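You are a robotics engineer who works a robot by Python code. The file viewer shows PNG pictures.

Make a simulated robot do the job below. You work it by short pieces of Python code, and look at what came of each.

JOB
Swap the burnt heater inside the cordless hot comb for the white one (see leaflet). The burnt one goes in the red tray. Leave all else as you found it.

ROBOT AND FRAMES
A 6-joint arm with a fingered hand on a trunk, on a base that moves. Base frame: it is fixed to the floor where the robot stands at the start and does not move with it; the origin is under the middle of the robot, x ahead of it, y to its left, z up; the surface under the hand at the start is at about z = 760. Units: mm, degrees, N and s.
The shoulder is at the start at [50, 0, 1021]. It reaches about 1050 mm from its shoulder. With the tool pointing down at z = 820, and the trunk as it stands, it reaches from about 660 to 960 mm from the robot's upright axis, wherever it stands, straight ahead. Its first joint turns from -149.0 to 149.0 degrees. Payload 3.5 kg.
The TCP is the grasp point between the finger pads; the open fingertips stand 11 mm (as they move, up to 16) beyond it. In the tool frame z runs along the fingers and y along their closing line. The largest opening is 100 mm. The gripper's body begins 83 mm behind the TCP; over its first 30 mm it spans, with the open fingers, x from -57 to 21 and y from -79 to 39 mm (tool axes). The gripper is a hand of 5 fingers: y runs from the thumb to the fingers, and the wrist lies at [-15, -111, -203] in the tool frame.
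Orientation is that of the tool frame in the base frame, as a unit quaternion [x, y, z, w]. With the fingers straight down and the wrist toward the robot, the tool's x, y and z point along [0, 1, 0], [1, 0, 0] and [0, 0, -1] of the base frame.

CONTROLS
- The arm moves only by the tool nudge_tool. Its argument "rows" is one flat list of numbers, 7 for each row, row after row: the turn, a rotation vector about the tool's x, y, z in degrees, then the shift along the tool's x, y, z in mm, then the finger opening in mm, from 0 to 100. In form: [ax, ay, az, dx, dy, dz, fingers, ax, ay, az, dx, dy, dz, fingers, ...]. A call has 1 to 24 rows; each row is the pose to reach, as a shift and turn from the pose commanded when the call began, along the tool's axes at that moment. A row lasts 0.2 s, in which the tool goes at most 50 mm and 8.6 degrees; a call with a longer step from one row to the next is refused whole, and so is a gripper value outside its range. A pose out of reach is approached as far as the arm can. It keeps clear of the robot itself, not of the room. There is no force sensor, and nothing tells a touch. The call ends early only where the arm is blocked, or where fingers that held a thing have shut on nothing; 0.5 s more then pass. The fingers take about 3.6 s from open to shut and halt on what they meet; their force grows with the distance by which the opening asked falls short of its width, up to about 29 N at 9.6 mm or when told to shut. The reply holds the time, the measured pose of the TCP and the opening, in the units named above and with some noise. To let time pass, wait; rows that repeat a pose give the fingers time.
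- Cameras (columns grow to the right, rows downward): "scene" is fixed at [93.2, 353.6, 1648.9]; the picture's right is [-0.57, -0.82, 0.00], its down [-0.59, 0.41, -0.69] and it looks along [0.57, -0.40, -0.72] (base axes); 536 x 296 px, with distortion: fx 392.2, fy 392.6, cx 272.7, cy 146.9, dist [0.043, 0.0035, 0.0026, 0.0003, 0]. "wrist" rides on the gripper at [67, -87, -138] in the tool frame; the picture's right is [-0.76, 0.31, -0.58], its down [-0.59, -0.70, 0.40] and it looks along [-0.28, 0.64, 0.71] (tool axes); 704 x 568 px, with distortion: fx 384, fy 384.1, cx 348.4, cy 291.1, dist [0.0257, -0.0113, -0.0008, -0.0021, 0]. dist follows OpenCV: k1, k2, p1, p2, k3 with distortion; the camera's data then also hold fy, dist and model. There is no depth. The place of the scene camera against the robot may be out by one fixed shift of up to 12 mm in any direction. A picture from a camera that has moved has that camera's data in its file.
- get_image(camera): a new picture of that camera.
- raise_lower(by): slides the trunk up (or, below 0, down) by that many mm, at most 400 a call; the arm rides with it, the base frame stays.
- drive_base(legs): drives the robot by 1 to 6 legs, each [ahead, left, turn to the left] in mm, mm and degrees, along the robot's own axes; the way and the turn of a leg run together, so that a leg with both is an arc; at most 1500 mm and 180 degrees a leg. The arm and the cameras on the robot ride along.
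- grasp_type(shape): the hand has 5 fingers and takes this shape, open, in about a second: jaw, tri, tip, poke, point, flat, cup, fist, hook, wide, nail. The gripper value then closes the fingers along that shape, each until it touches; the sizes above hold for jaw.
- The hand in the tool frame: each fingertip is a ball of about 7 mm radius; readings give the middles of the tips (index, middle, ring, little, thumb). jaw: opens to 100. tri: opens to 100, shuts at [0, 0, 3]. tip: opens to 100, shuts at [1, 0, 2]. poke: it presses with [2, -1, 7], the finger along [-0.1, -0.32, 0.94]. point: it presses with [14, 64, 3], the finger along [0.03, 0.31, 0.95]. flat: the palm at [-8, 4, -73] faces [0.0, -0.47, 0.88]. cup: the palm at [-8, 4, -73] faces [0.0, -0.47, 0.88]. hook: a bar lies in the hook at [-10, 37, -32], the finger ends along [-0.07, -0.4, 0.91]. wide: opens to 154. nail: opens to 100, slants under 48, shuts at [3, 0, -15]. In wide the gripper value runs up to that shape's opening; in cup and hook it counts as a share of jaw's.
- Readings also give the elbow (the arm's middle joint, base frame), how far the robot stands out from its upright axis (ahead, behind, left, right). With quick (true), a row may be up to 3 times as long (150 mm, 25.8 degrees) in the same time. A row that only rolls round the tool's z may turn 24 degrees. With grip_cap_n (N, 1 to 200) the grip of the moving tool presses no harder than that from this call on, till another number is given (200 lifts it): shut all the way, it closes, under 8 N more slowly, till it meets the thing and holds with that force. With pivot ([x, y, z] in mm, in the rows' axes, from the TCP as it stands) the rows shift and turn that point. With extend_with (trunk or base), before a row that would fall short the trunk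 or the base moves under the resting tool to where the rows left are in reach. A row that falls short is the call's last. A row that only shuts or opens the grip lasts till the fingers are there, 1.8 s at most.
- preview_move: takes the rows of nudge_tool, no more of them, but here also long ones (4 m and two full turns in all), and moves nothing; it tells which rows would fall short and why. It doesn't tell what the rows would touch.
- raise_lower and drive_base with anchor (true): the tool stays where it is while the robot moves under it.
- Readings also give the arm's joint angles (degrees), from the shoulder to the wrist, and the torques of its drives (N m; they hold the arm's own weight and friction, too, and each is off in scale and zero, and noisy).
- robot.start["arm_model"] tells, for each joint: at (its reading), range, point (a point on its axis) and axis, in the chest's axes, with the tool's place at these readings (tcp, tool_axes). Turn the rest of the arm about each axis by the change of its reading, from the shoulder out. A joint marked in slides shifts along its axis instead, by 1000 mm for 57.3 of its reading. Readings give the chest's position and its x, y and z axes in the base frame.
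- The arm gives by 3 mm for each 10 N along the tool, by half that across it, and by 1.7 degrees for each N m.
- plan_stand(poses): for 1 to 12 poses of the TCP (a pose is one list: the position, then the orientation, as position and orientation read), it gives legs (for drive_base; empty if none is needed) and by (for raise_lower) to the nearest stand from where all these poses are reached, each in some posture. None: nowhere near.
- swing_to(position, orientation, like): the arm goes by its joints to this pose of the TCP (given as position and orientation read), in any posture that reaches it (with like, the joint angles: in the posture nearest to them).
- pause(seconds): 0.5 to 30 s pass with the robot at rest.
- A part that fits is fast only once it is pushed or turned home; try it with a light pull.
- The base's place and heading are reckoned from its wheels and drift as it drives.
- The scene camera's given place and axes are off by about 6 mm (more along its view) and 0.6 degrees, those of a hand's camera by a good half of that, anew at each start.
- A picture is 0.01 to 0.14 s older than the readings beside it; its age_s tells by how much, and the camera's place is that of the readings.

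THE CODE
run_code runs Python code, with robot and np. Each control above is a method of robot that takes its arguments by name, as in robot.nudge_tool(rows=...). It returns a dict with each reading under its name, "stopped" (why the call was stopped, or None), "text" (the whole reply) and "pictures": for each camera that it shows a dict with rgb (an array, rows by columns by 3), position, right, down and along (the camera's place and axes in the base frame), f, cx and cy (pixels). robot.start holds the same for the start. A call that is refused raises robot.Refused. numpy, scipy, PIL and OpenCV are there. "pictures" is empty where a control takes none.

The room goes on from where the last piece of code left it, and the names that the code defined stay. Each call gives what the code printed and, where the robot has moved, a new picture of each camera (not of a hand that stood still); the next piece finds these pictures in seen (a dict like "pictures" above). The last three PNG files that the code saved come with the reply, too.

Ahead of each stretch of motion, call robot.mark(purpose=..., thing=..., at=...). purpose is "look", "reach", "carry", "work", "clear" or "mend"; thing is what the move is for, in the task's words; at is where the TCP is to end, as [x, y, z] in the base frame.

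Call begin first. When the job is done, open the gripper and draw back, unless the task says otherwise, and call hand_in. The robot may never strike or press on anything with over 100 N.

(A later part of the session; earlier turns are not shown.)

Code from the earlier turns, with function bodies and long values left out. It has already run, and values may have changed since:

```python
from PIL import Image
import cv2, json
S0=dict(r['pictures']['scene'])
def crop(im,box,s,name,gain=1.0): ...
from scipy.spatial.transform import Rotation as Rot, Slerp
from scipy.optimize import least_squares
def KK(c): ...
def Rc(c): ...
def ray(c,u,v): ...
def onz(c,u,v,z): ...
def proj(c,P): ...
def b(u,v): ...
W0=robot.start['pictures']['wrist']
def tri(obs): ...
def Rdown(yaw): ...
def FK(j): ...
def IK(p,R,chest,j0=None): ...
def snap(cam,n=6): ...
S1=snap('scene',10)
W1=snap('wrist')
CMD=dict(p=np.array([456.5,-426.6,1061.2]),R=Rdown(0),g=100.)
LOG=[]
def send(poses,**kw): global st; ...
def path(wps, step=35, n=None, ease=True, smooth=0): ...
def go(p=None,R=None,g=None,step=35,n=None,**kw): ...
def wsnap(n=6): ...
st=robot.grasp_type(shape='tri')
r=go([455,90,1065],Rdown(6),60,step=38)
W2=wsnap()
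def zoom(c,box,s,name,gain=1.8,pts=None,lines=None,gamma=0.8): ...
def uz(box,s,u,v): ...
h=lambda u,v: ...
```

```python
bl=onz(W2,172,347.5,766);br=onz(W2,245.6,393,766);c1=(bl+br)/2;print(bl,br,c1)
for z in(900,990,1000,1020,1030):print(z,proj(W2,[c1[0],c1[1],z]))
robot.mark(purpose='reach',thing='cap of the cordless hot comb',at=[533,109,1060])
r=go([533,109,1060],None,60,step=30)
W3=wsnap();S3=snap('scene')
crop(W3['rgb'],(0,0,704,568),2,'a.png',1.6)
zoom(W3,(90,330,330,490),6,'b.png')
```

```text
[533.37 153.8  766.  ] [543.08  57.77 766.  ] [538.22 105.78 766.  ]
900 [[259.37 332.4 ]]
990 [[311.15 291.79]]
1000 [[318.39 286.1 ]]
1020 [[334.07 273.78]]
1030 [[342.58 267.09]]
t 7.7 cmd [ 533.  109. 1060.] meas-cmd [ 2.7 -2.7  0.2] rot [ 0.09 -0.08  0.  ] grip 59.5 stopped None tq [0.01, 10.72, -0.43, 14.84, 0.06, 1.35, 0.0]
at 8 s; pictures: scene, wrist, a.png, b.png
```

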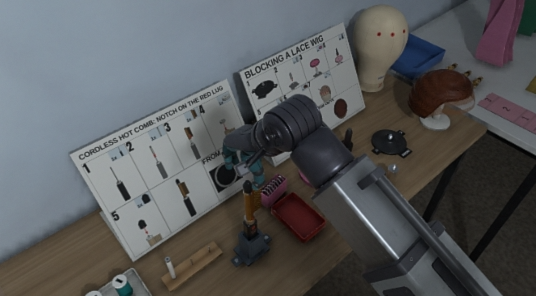

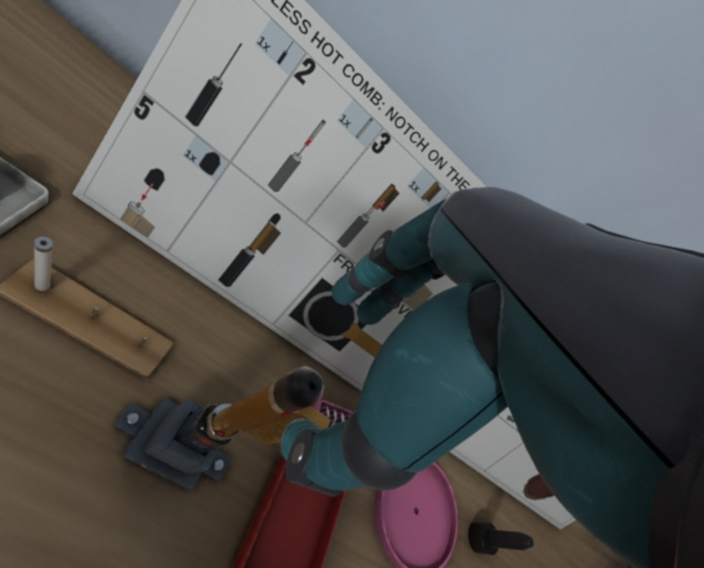

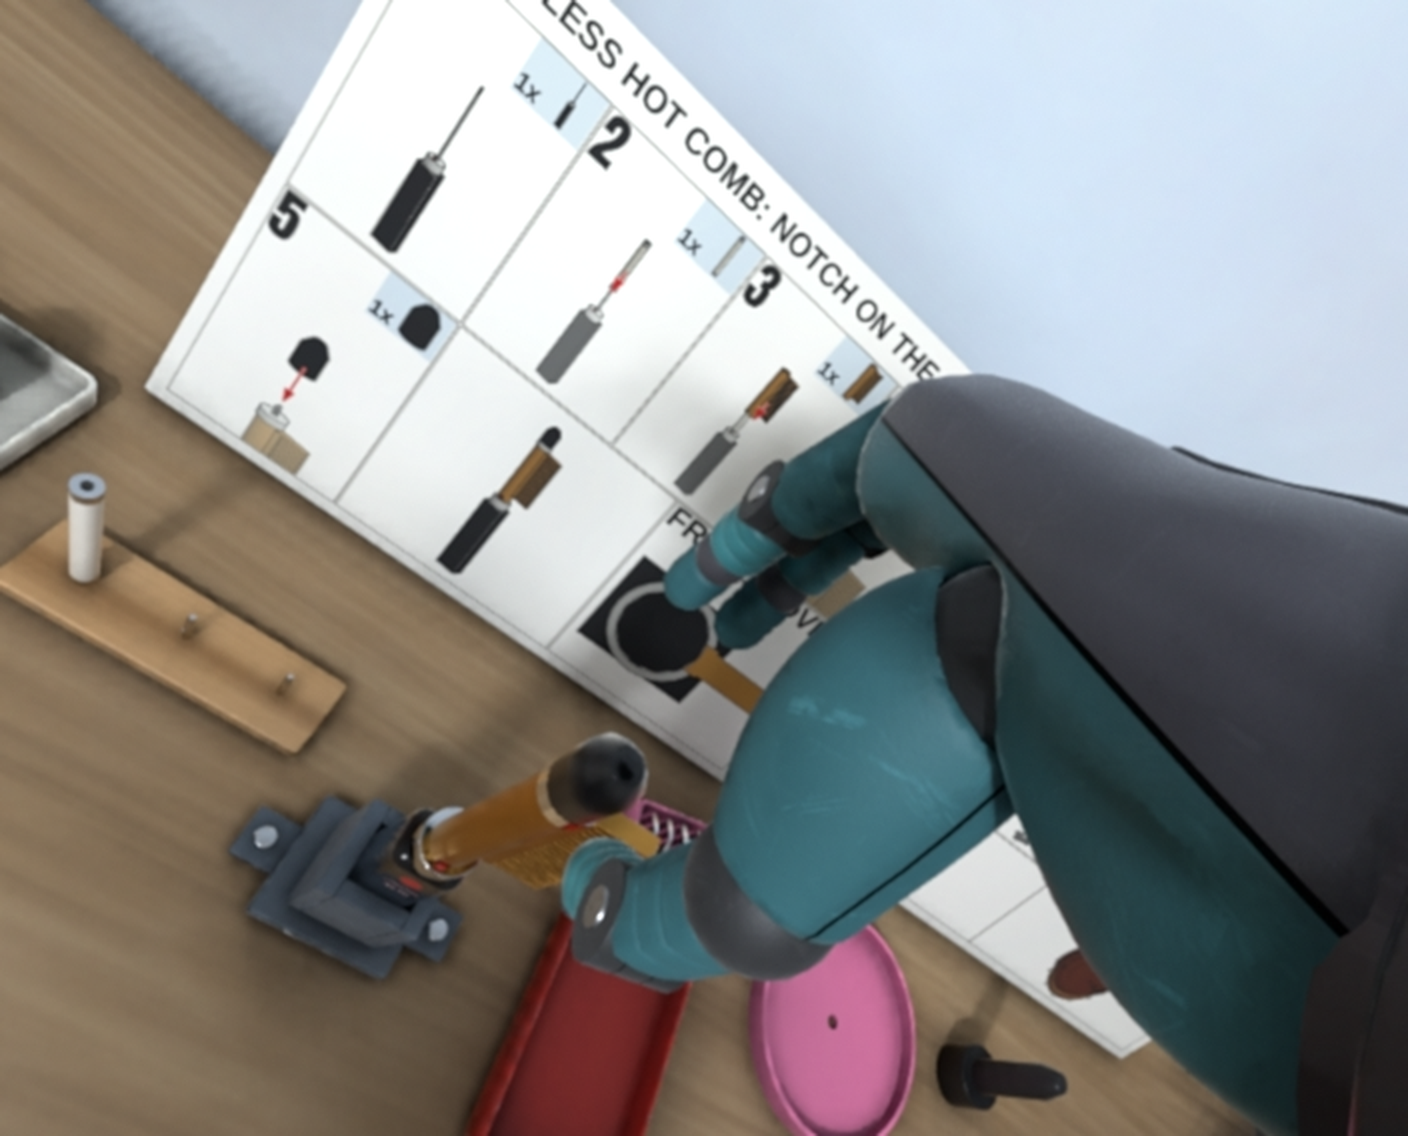

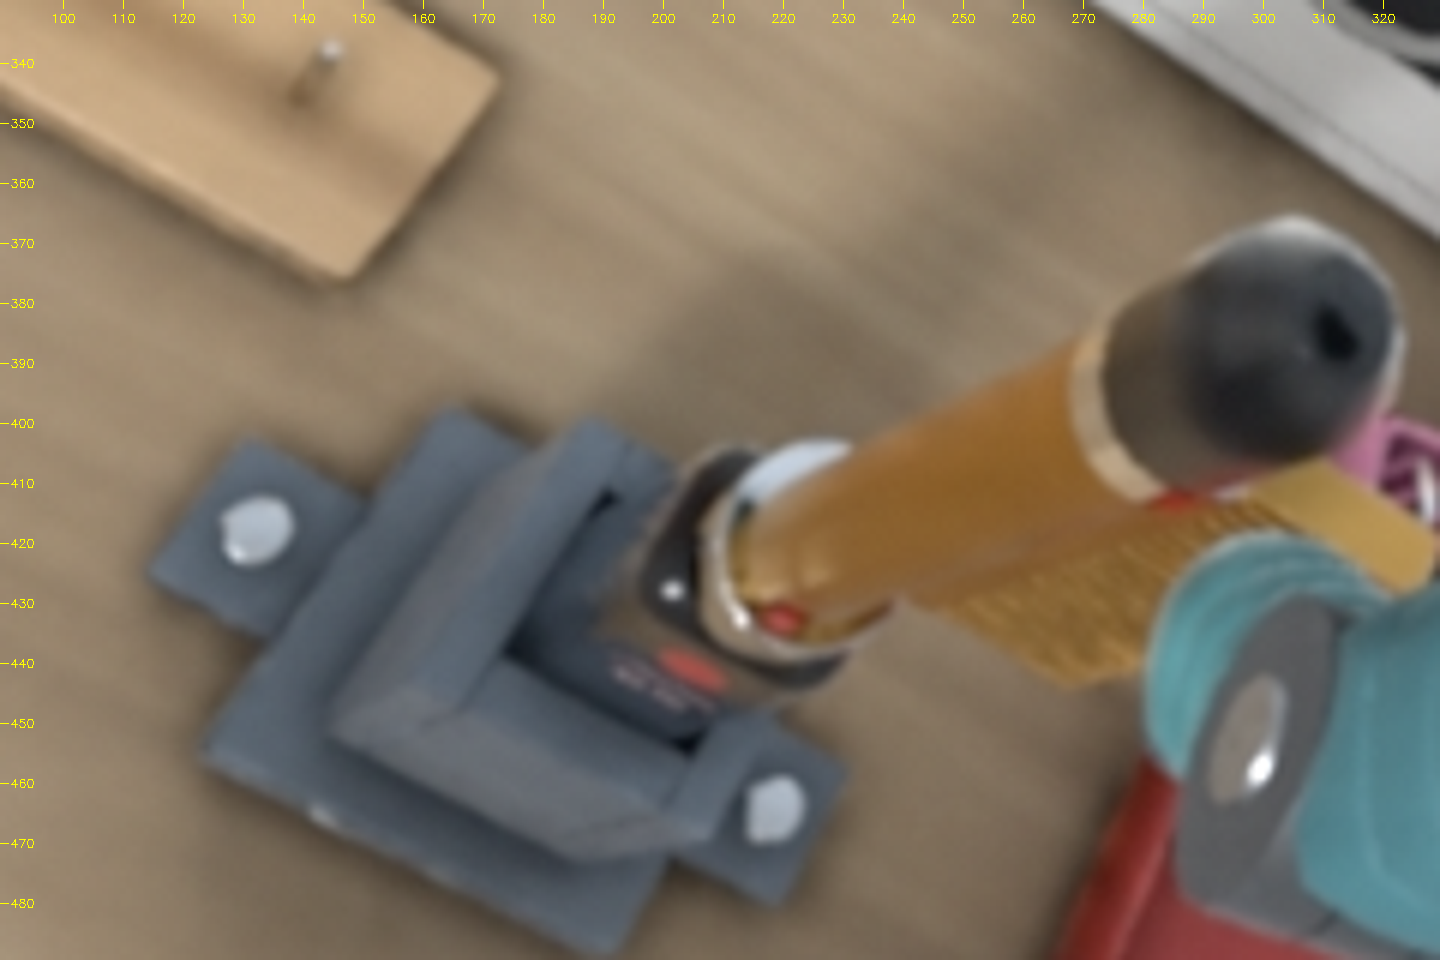

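```python
for W,s in((W0,robot.start),(W2,W2['st']),(W3,W3['st'])):
    R=Rot.from_quat(s['orientation']);print(R.inv().apply(W['position']-s['position']),np.round(R.inv().as_matrix()@Rc(W),4).T.ravel().tolist())
pairs=[('boltL',(172,347.5),(132.5,417.7)),('boltR',(245.6,393),(218.7,464.3)),('lug',(256.7,340.3),(220,432.5)),('logo',(242,352.5),(205,441)),('whitetop',(102.8,184.7),h(87,486)),('pin3top',(181.4,279),(144.6,338)),('pin3bot',(175.7,288),(139,345.5)),('b2',(204.3,288.7),(173,343)),('teeth',(351.5,315),(329,422.5))]
for n,a,c in pairs: print(n,tri([(W2,*a),(W3,*c)]))
def circ(c,r,n=40,R=None):
    t=np.linspace(0,2*np.pi,n);P=np.c_[r*np.cos(t),r*np.sin(t),0*t]
    return np.array(c)+(P if R is None else R.apply(P))
def sph(cam,c,r):
    d=np.array(c)-cam['position'];R,_=Rot.align_vectors([d/np.linalg.norm(d)],[[0,0,1]]);return circ(c,r,R=R)
def tips(W,s):
    R=Rot.from_quat(s['orientation']);return W['position']+R.apply(np.array(s['fingertips'])-[67,-87,-138])
zoom(W3,(260,250,420,500),5,'a.png',lines=[sph(W3,t,7) for t in tips(W3,W3['st'])])
zoom(W0,(240,230,440,540),4,'b.png',lines=[sph(W0,t,7) for t in tips(W0,robot.start)])
zoom(S3,(210,130,290,230),10,'c.png',lines=[sph(S3,t,7) for t in tips(W3,W3['st'])])
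```

```text
[  67.1   -87.99 -137.05] [-0.7564, 0.3039, -0.5793, -0.589, -0.7015, 0.4012, -0.2844, 0.6447, 0.7096]
[  67.35  -87.96 -136.42] [-0.7551, 0.3059, -0.58, -0.5908, -0.7008, 0.3996, -0.2843, 0.6443, 0.71]
[  67.86  -87.91 -136.24] [-0.7563, 0.3074, -0.5775, -0.5893, -0.7035, 0.3973, -0.2842, 0.6407, 0.7132]
boltL (array([530.7 , 153.74, 772.97]), array([-0.03, -0.02,  0.03,  0.01]))
boltR (array([540.25,  59.38, 772.82]), array([-0.18, -0.07,  0.16,  0.06]))
lug (array([524.73, 105.19, 910.36]), array([-0.35, -0.14,  0.29,  0.11]))
logo (array([522.21, 105.03, 881.59]), array([-0.29, -0.12,  0.25,  0.1 ]))
whitetop (array([574.39, 293.39, 863.81]), array([ 0.38,  0.4 , -0.32, -0.34]))
pin3top (array([585.3 , 195.88, 801.3 ]), array([ 0.15,  0.09, -0.13, -0.08]))
pin3bot (array([584.42, 195.94, 778.8 ]), array([-0.14, -0.09,  0.13,  0.08]))
b2 (array([607.34, 173.71, 777.72]), array([-0.31, -0.17,  0.27,  0.15]))
teeth (array([ 536.33,   75.04, 1002.55]), array([-0.59, -0.12,  0.47,  0.1 ]))
at 8 s; pictures: a.png, b.png, c.png
```

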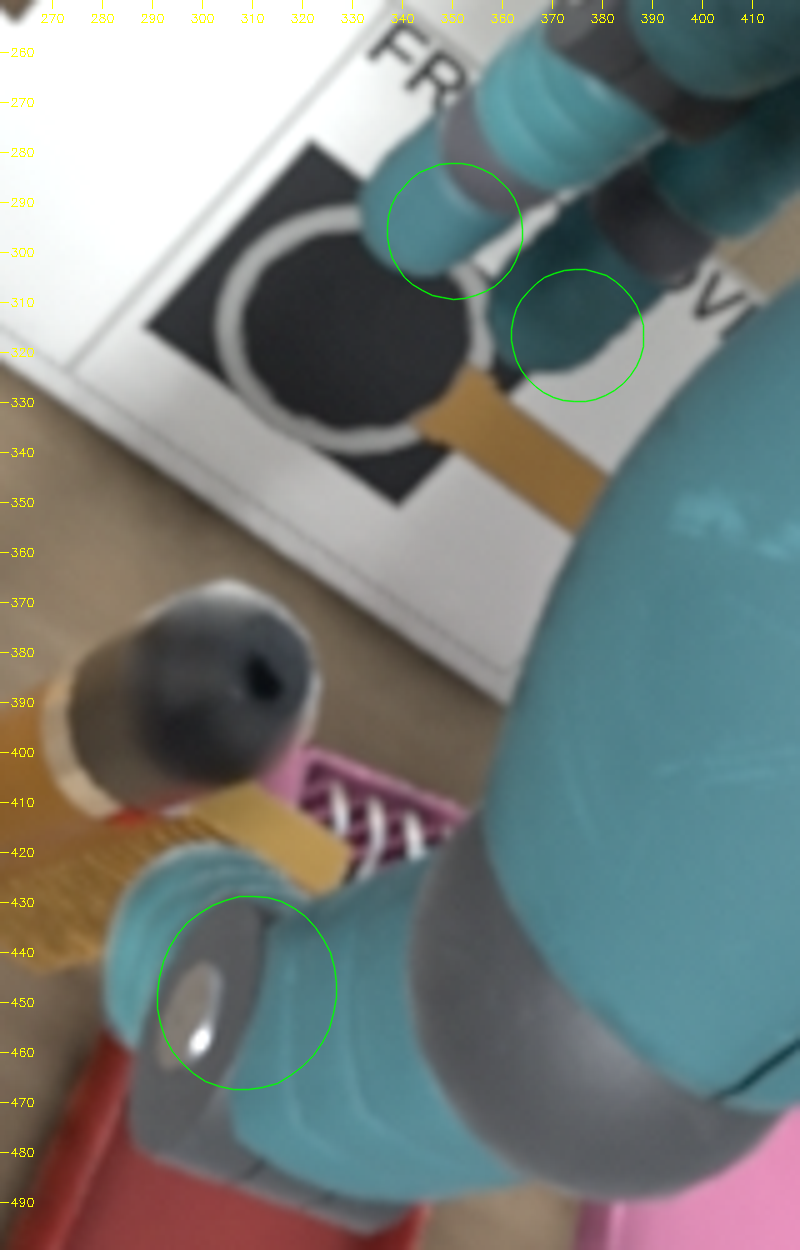

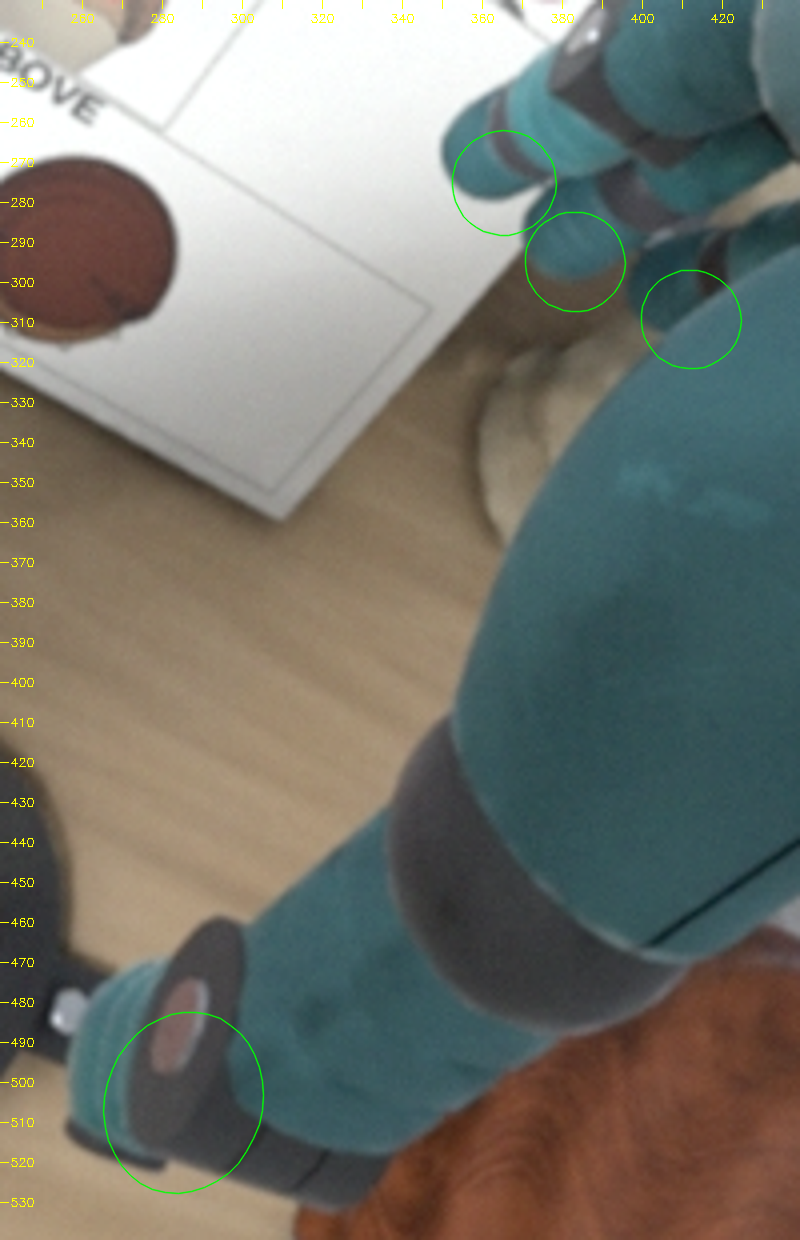

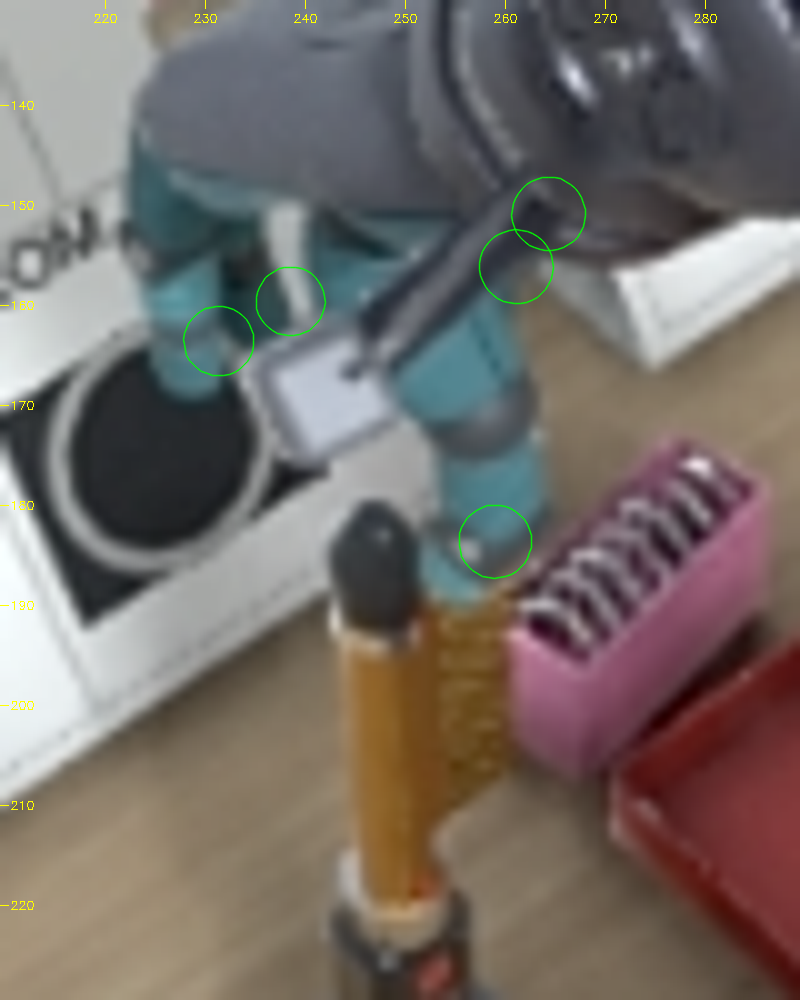

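```python
Ms=[];ts=[]
for W,s in((W0,robot.start),(W2,W2['st']),(W3,W3['st'])):
    R=Rot.from_quat(s['orientation']);Ms.append(R.inv()*Rot.from_matrix(Rc(W)));ts.append(R.inv().apply(W['position']-s['position']))
RN=Rot.concatenate(Ms).mean();TN=np.mean(ts,0);print(TN,RN.as_matrix().T.round(4).tolist())
def mkcam(W,p,R):
    c=dict(W);M=R.as_matrix();c.update(position=np.array(p),right=M[:,0],down=M[:,1],along=M[:,2]);return c
T0=mkcam(W0,TN,RN);T3=mkcam(W3,TN,RN)
print(proj(T0,robot.start['fingertips']));print(proj(T3,W3['st']['fingertips']))
T1=mkcam(W1,TN,RN);T2=mkcam(W2,TN,RN)
a=zoom(T1,(340,240,420,320),10,None,lines=[sph(T1,t,7) for t in robot.start['fingertips']])
c=zoom(T3,(320,260,400,340),10,None,lines=[sph(T3,t,7) for t in W3['st']['fingertips']])
Image.fromarray(np.hstack([a,c])).save('a.png')
a=zoom(T1,(245,455,325,535),10,None,lines=[sph(T1,t,7) for t in robot.start['fingertips']])
c=zoom(T2,(265,405,345,485),10,None,lines=[sph(T3,t,7) for t in W3['st']['fingertips']])
Image.fromarray(np.hstack([a,c])).save('b.png')
```

```text
[  67.44  -87.95 -136.57] [[-0.7559, 0.3057, -0.5789], [-0.5897, -0.702, 0.3994], [-0.2843, 0.6433, 0.7109]]
[[368.77 272.92]
 [386.37 292.71]
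 [415.31 307.19]
 [462.71 315.46]
 [289.82 501.38]]
[[352.43 294.8 ]
 [376.93 315.74]
 [446.56 408.83]
 [479.72 414.84]
 [311.78 446.76]]
at 8 s; pictures: a.png, b.png
```

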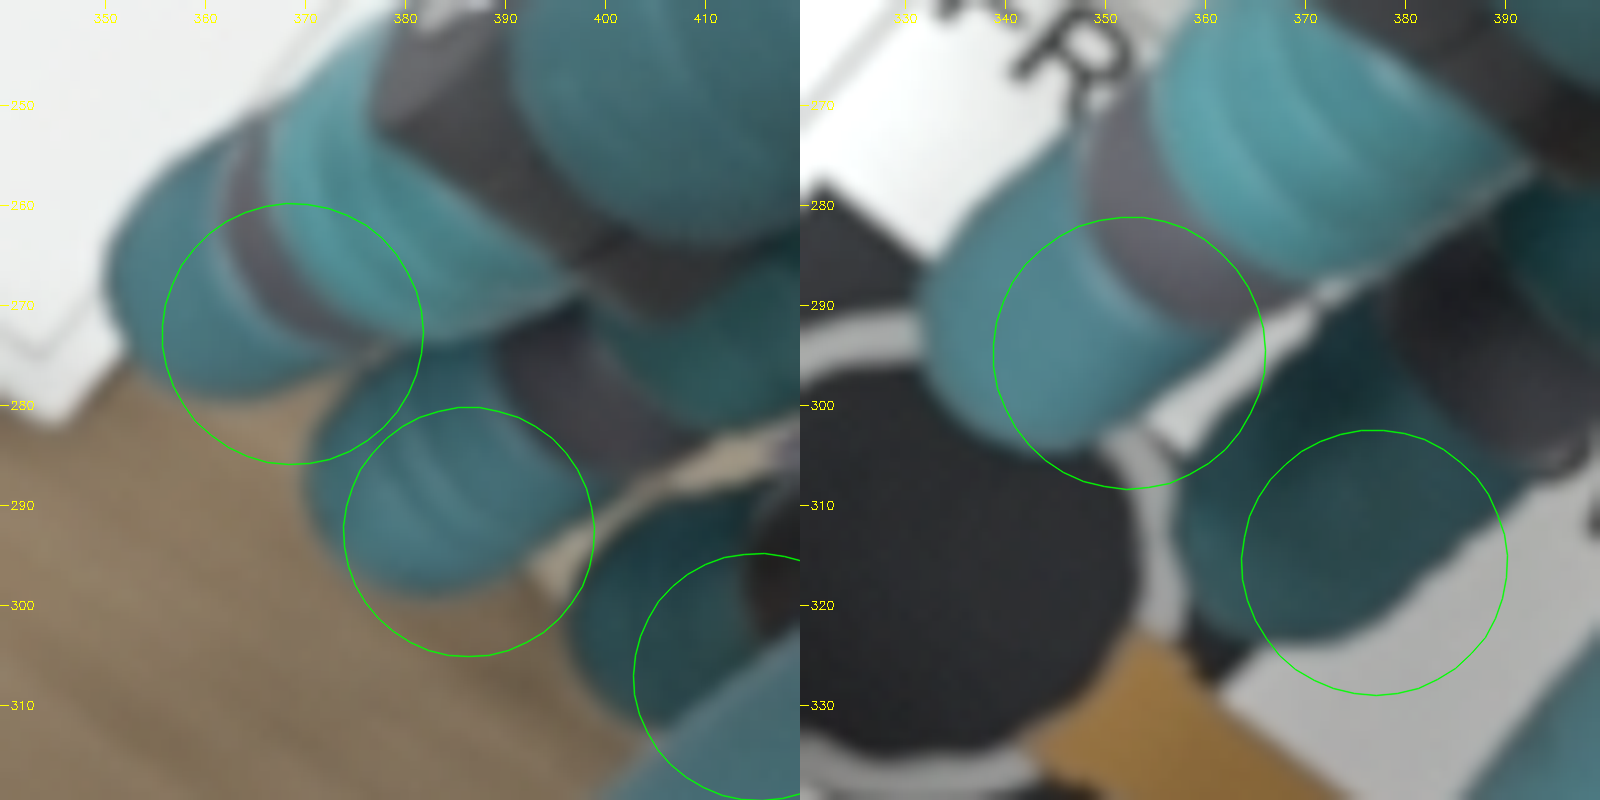

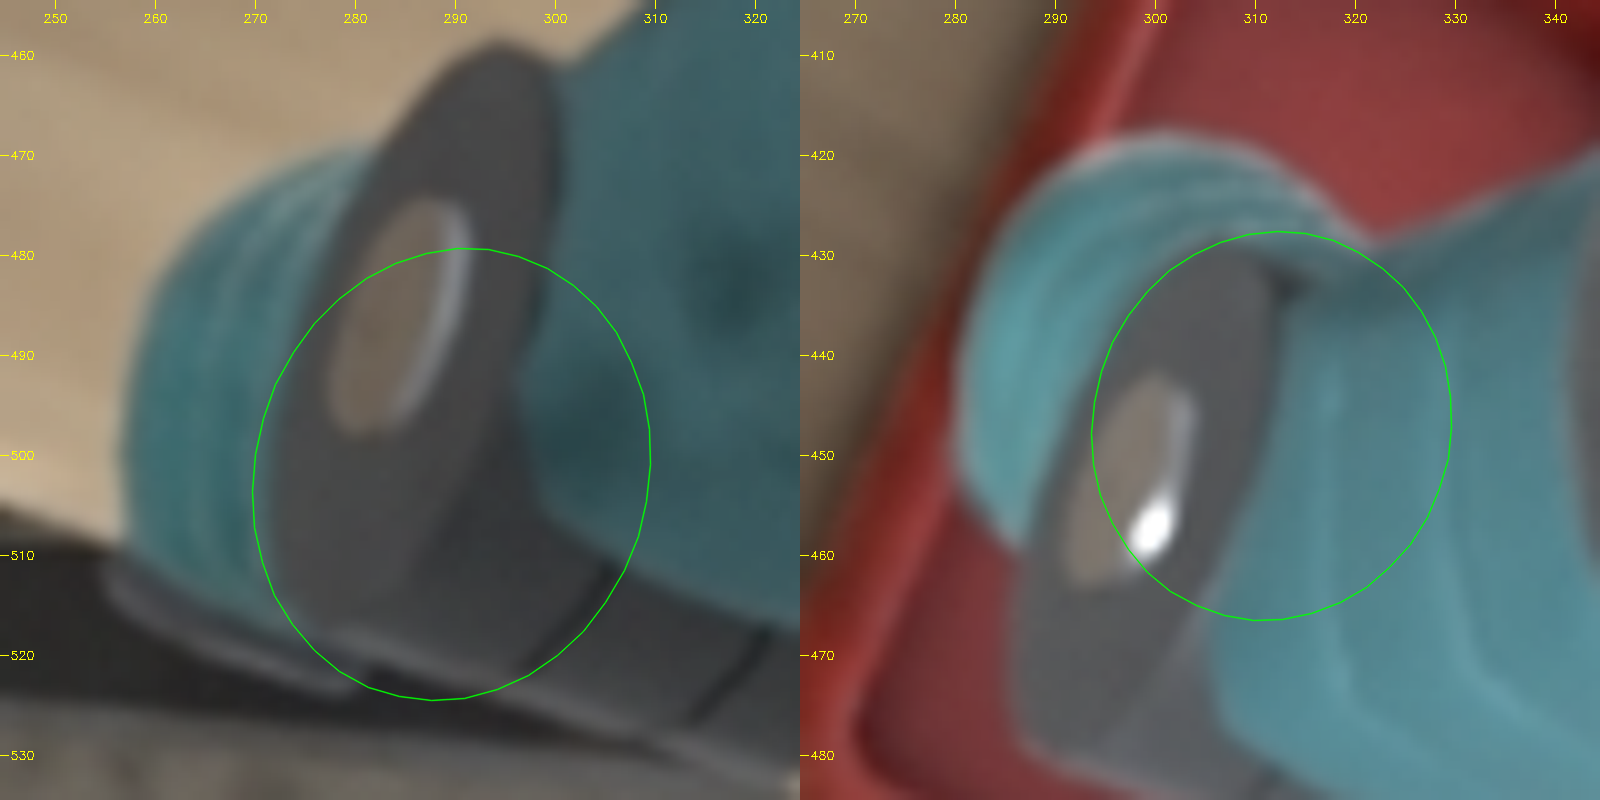

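```python
tipobs=[(robot.start['fingertips'][0],(362.7,266.8)),(robot.start['fingertips'][1],(382.3,286.8)),(robot.start['fingertips'][2],(408.5,300.5)),(robot.start['fingertips'][4],(280.5,496)),
 (W3['st']['fingertips'][0],(344.3,292)),(W3['st']['fingertips'][1],(369.8,311.4)),(W3['st']['fingertips'][4],(301.5,440.5))]
def f(x):
    c=mkcam(W0,TN+x[:3],Rot.from_rotvec(np.radians(x[3:]))*RN)
    return np.r_[np.concatenate([(proj(c,p)[0]-uv)/1.5 for p,uv in tipobs]),x[:3]/2.5,x[3:]/.25]
s=least_squares(f,np.zeros(6));print(s.x,s.fun)
TC=TN+s.x[:3];RC=Rot.from_rotvec(np.radians(s.x[3:]))*RN
def toolpose(W):
    s=W['st'];R1=Rot.from_quat(s['orientation']);R2=Rot.from_matrix(Rc(W))*RN.inv();R=Rot.concatenate([R1,R2]).mean()
    return (np.array(s['position'])+W['position']-R2.apply(TN))/2,R
def cam(W):
    p,R=toolpose(W);return mkcam(W,p+R.apply(TC),R*RC)
for W in(W2,W3):
    R2=Rot.from_matrix(Rc(W))*RN.inv();print(W['st']['position'],W['position']-R2.apply(TN),np.degrees((R2*Rdown(6).inv()).as_rotvec()))
C2=cam(W2);C3=cam(W3)
for n,a,c in pairs: print(n,tri([(C2,*a),(C3,*c)]))
B2=(290,250,370,330);B3=(255,355,335,435)
a=zoom(C2,B2,10,None);c=zoom(C3,B3,10,None);Image.fromarray(np.hstack([a,c])).save('a.png')
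a=zoom(C2,(215,300,295,380),10,None);c=zoom(C3,(180,385,260,465),10,None);Image.fromarray(np.hstack([a,c])).save('b.png')
```

```text
[-4.08  0.06 -0.29  0.04 -0.07  0.13] [-0.34  0.62 -1.43  0.67  0.51  1.24 -0.45 -0.32  0.82 -1.63  0.35 -0.47  0.81  0.36 -1.63  0.02 -0.11  0.16 -0.28  0.54]
[457.4, 88.5, 1066.2] [ 457.62   88.4  1066.21] [ 0.12 -0.06  0.06]
[535.7, 106.3, 1060.2] [ 535.22  106.71 1059.54] [ 0.09  0.12 -0.02]
boltL (array([532.92, 148.7 , 767.44]), array([ 0.17,  0.1 , -0.15, -0.08]))
boltR (array([542.38,  53.01, 767.39]), array([ 0.07,  0.03, -0.06, -0.02]))
lug (array([526.28,  99.85, 907.9 ]), array([-0.1 , -0.04,  0.08,  0.03]))
logo (array([523.81,  99.62, 878.62]), array([-0.05, -0.02,  0.04,  0.02]))
whitetop (array([577.29, 290.09, 859.88]), array([ 0.42,  0.43, -0.35, -0.37]))
pin3top (array([588.52, 191.36, 795.8 ]), array([ 0.29,  0.18, -0.26, -0.16]))
pin3bot (array([587.72, 191.41, 772.77]), array([ 0.01,  0.  , -0.01, -0.  ]))
b2 (array([611.08, 168.79, 771.39]), array([-0.15, -0.08,  0.13,  0.07]))
teeth (array([ 537.63,   69.65, 1001.48]), array([-0.25, -0.05,  0.21,  0.04]))
at 8 s; pictures: a.png, b.png
```

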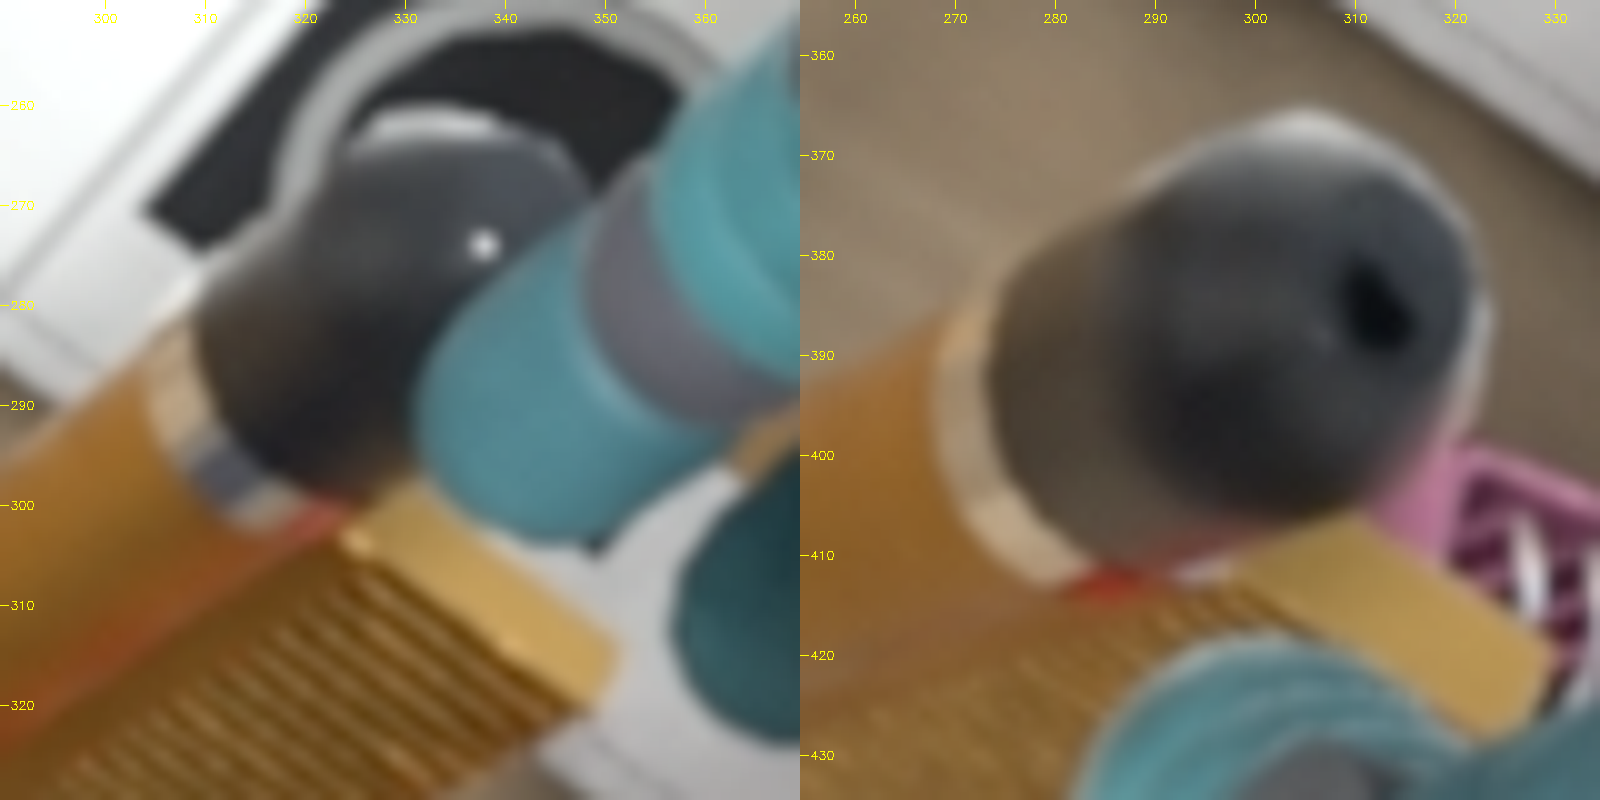

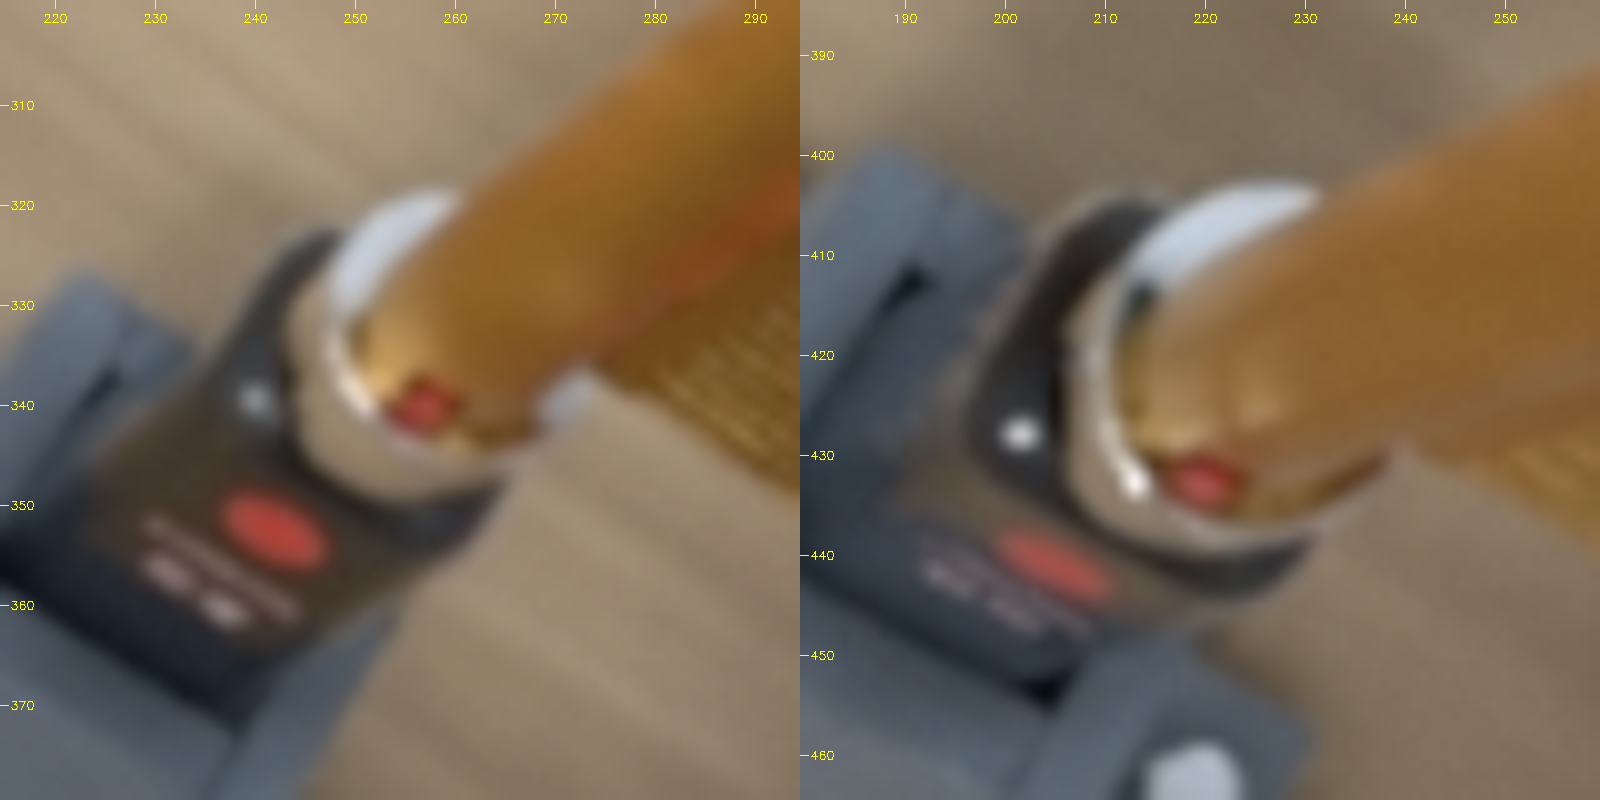

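```python
def cres(c,uvs,cen,r): return np.array([np.linalg.norm((onz(c,u,v,cen[2])-cen)[:2])-r for u,v in uvs])
U=lambda box,s,L,dx=0:[uz(box,s,u-dx,v) for u,v in L]
sets={'capbot':[(C2,U(B2,10,[(195,325),(200,370),(215,420),(250,475),(300,500)])),(C3,U(B3,10,[(1000,300),(987,370),(997,440),(1040,510),(1100,560)],800))],
'ringbot':[(C2,U(B2,10,[(148,370),(155,420),(180,470),(220,515),(260,532)])),(C3,U(B3,10,[(945,340),(935,400),(950,490),(1000,555),(1060,588)],800))],
'collar':[(C2,U((215,300),10,[(450,190),(400,197),(355,235),(330,290),(332,360),(370,420),(430,452),(490,458),(540,440),(585,400)])),(C3,U((180,385),10,[(1310,187),(1250,183),(1180,205),(1130,255),(1095,340),(1105,440),(1150,510),(1250,550),(1330,530),(1400,470)],800))]}
for n,S in sets.items():
    s=least_squares(lambda x:np.concatenate([cres(c,uv,x[:3],x[3]) for c,uv in S]),[537,101,905 if n=='collar' else 1000,11]);print(n,s.x,np.std(s.fun))
AX=np.array([537.3,101.0])
L=[circ([*AX,z],r) for z,r in((905.5,14),(905.5,11),(1001.5,11),(1007.5,11),(1024,11),(1036,4))]
a=zoom(C2,B2,10,None,lines=L);c=zoom(C3,B3,10,None,lines=L);Image.fromarray(np.hstack([a,c])).save('a.png')
# leaflet details
a=zoom(C3,(115,140,235,245),8,None,gain=1.3);c=zoom(C3,(210,195,300,300),8,None,gain=1.3);Image.fromarray(np.hstack([a,c])).save('b.png')
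zoom(C3,(170,20,450,260),5,'c.png',gain=1.3)
```

```text
capbot [ 535.7    99.74 1005.42   10.81] 0.30040453788266835
ringbot [ 534.21  100.63 1000.82   10.24] 0.20458812305989524
collar [535.15 101.19 908.02  12.55] 0.27387643294936664
at 8 s; pictures: a.png, b.png, c.png
```

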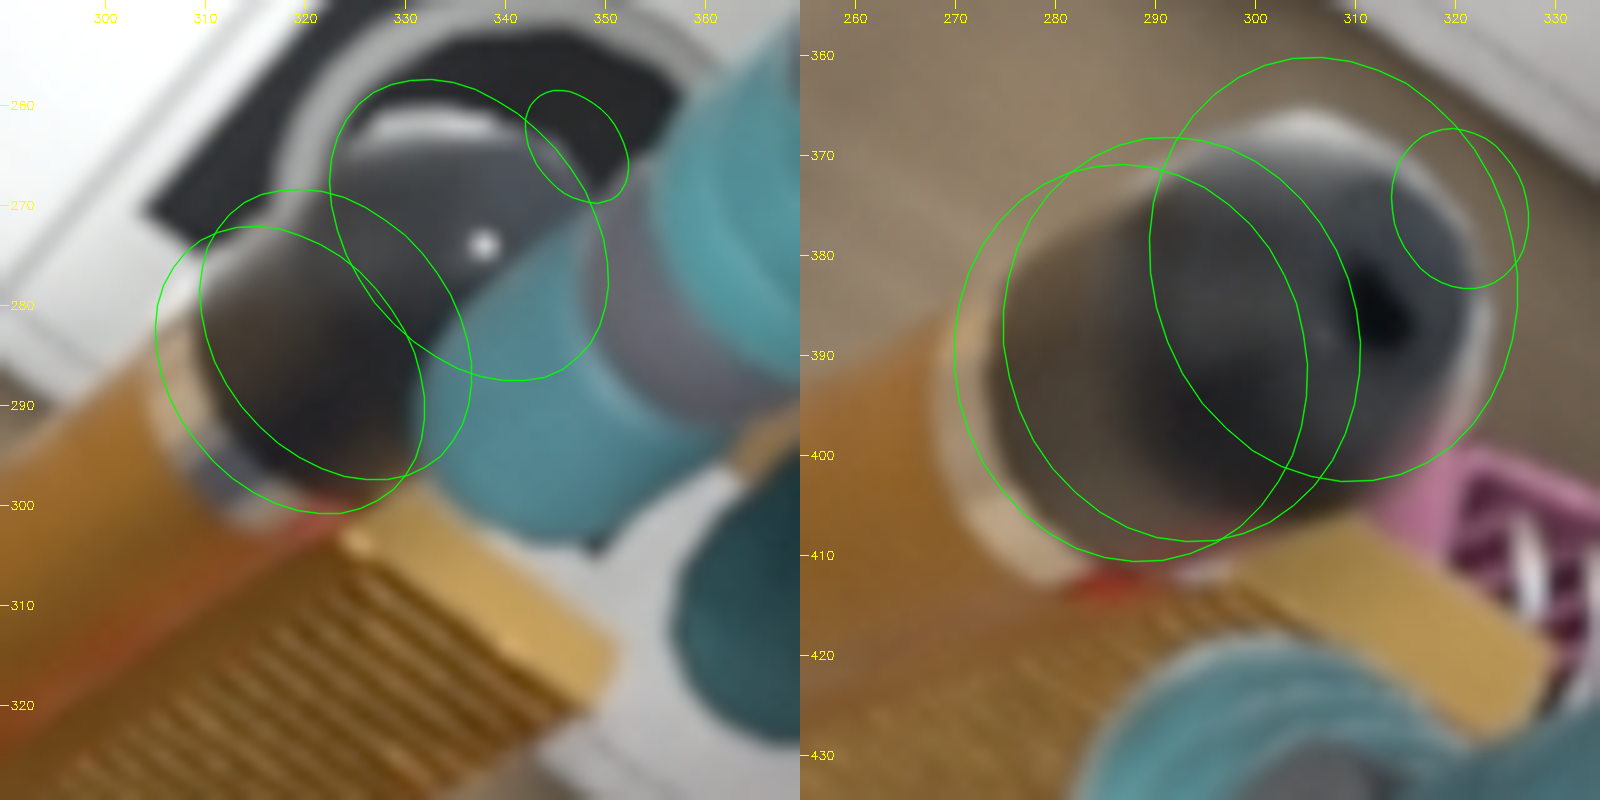

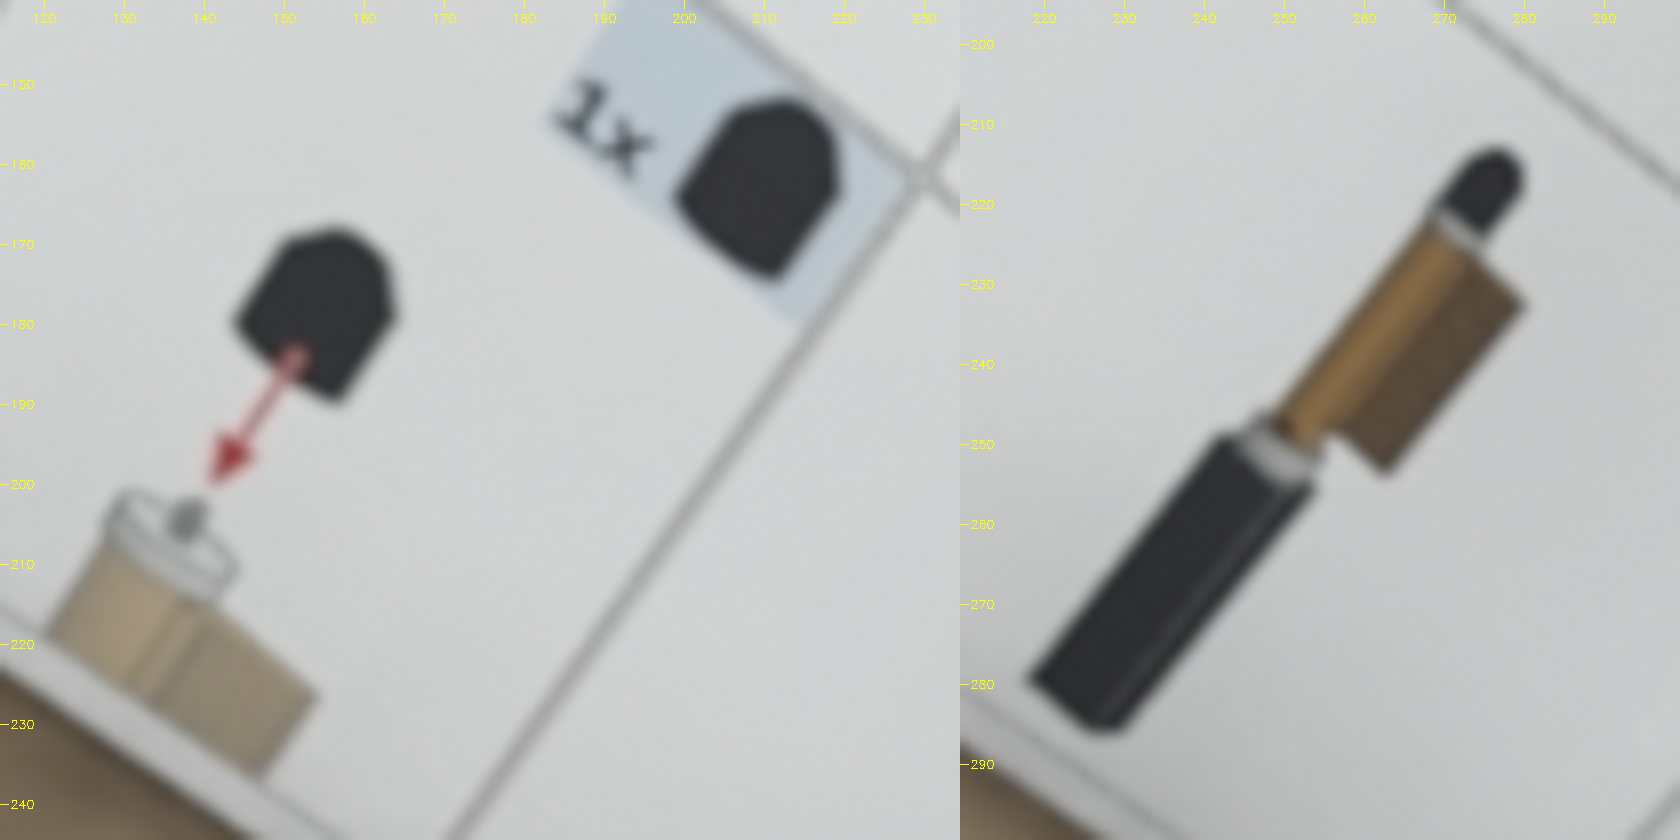

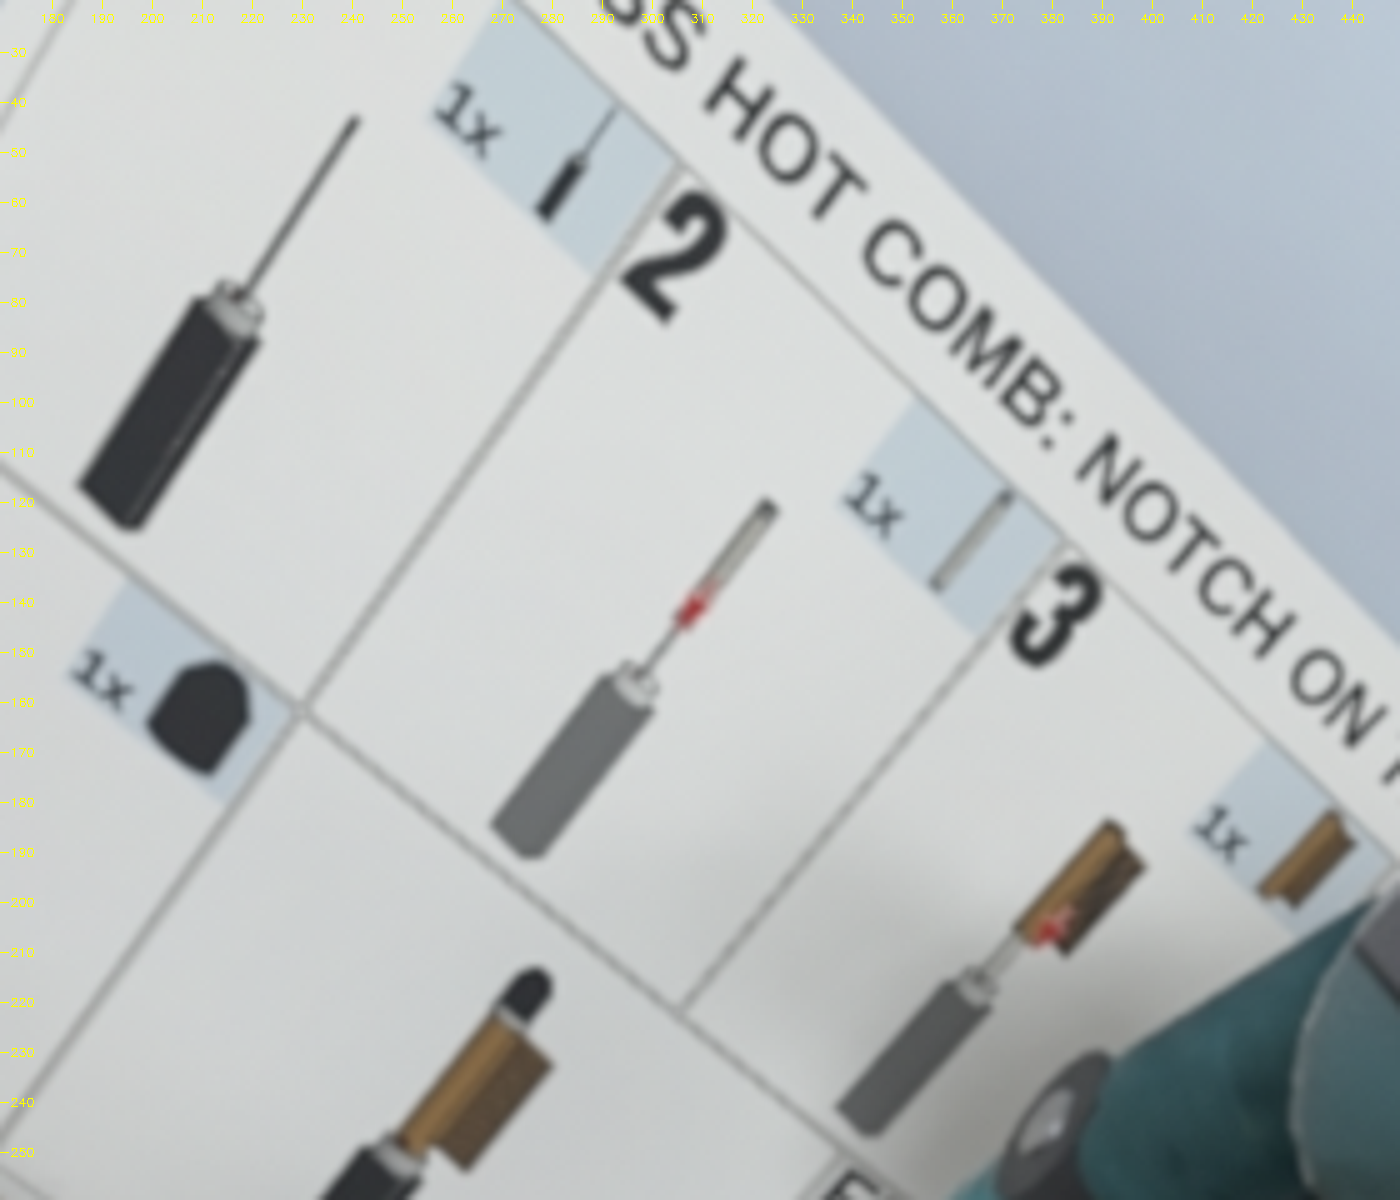

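```python
CMD['p']=CMD['p']+[2.5,-2.1,0.4]
for W in(W2,W3): W['cmd']['p']=W['cmd']['p']+[2.5,-2.1,0.4]
AX=np.array([535.,100.5])
robot.mark(purpose='reach',thing='cap of the cordless hot comb',at=[533,100.7,1020])
r=send(path([([533,100.7,1043],None,48),([533,100.7,1020],None,38)],step=9))
print(r['fingertips'])
W4=wsnap();S4=snap('scene');C4=cam(W4);print(toolpose(W4)[0])
def ftips(W):
    p,R=toolpose(W);return p+R.apply(np.array(W['st']['fingertips']))
L=[circ([*AX,z],r) for z,r in((908,12.5),(1000.5,10.5),(1006.3,10.2),(1024,10),(1035,3))]
zoom(C4,(200,290,400,450),7,'a.png',lines=L+[sph(C4,t,6.7) for t in ftips(W4)])
zoom(C4,(280,290,400,430),8,'b.png')
```

```text
t 9.2 cmd [ 533.   100.7 1020. ] meas-cmd [-3.1  4.  -0.5] rot [ 0.09 -0.08  0.  ] grip 38.3 stopped None tq [-0.14, 10.52, -0.28, 14.27, -0.03, 1.03, -0.01]
[[8.1, 24.0, 4.0], [-8.9, 23.6, 3.6], [-22.9, -17.2, -42.4], [-32.1, -16.3, -48.9], [0.0, -25.8, 1.8]]
[ 530.53  104.51 1020.03]
at 9 s; pictures: scene, wrist, a.png, b.png
```

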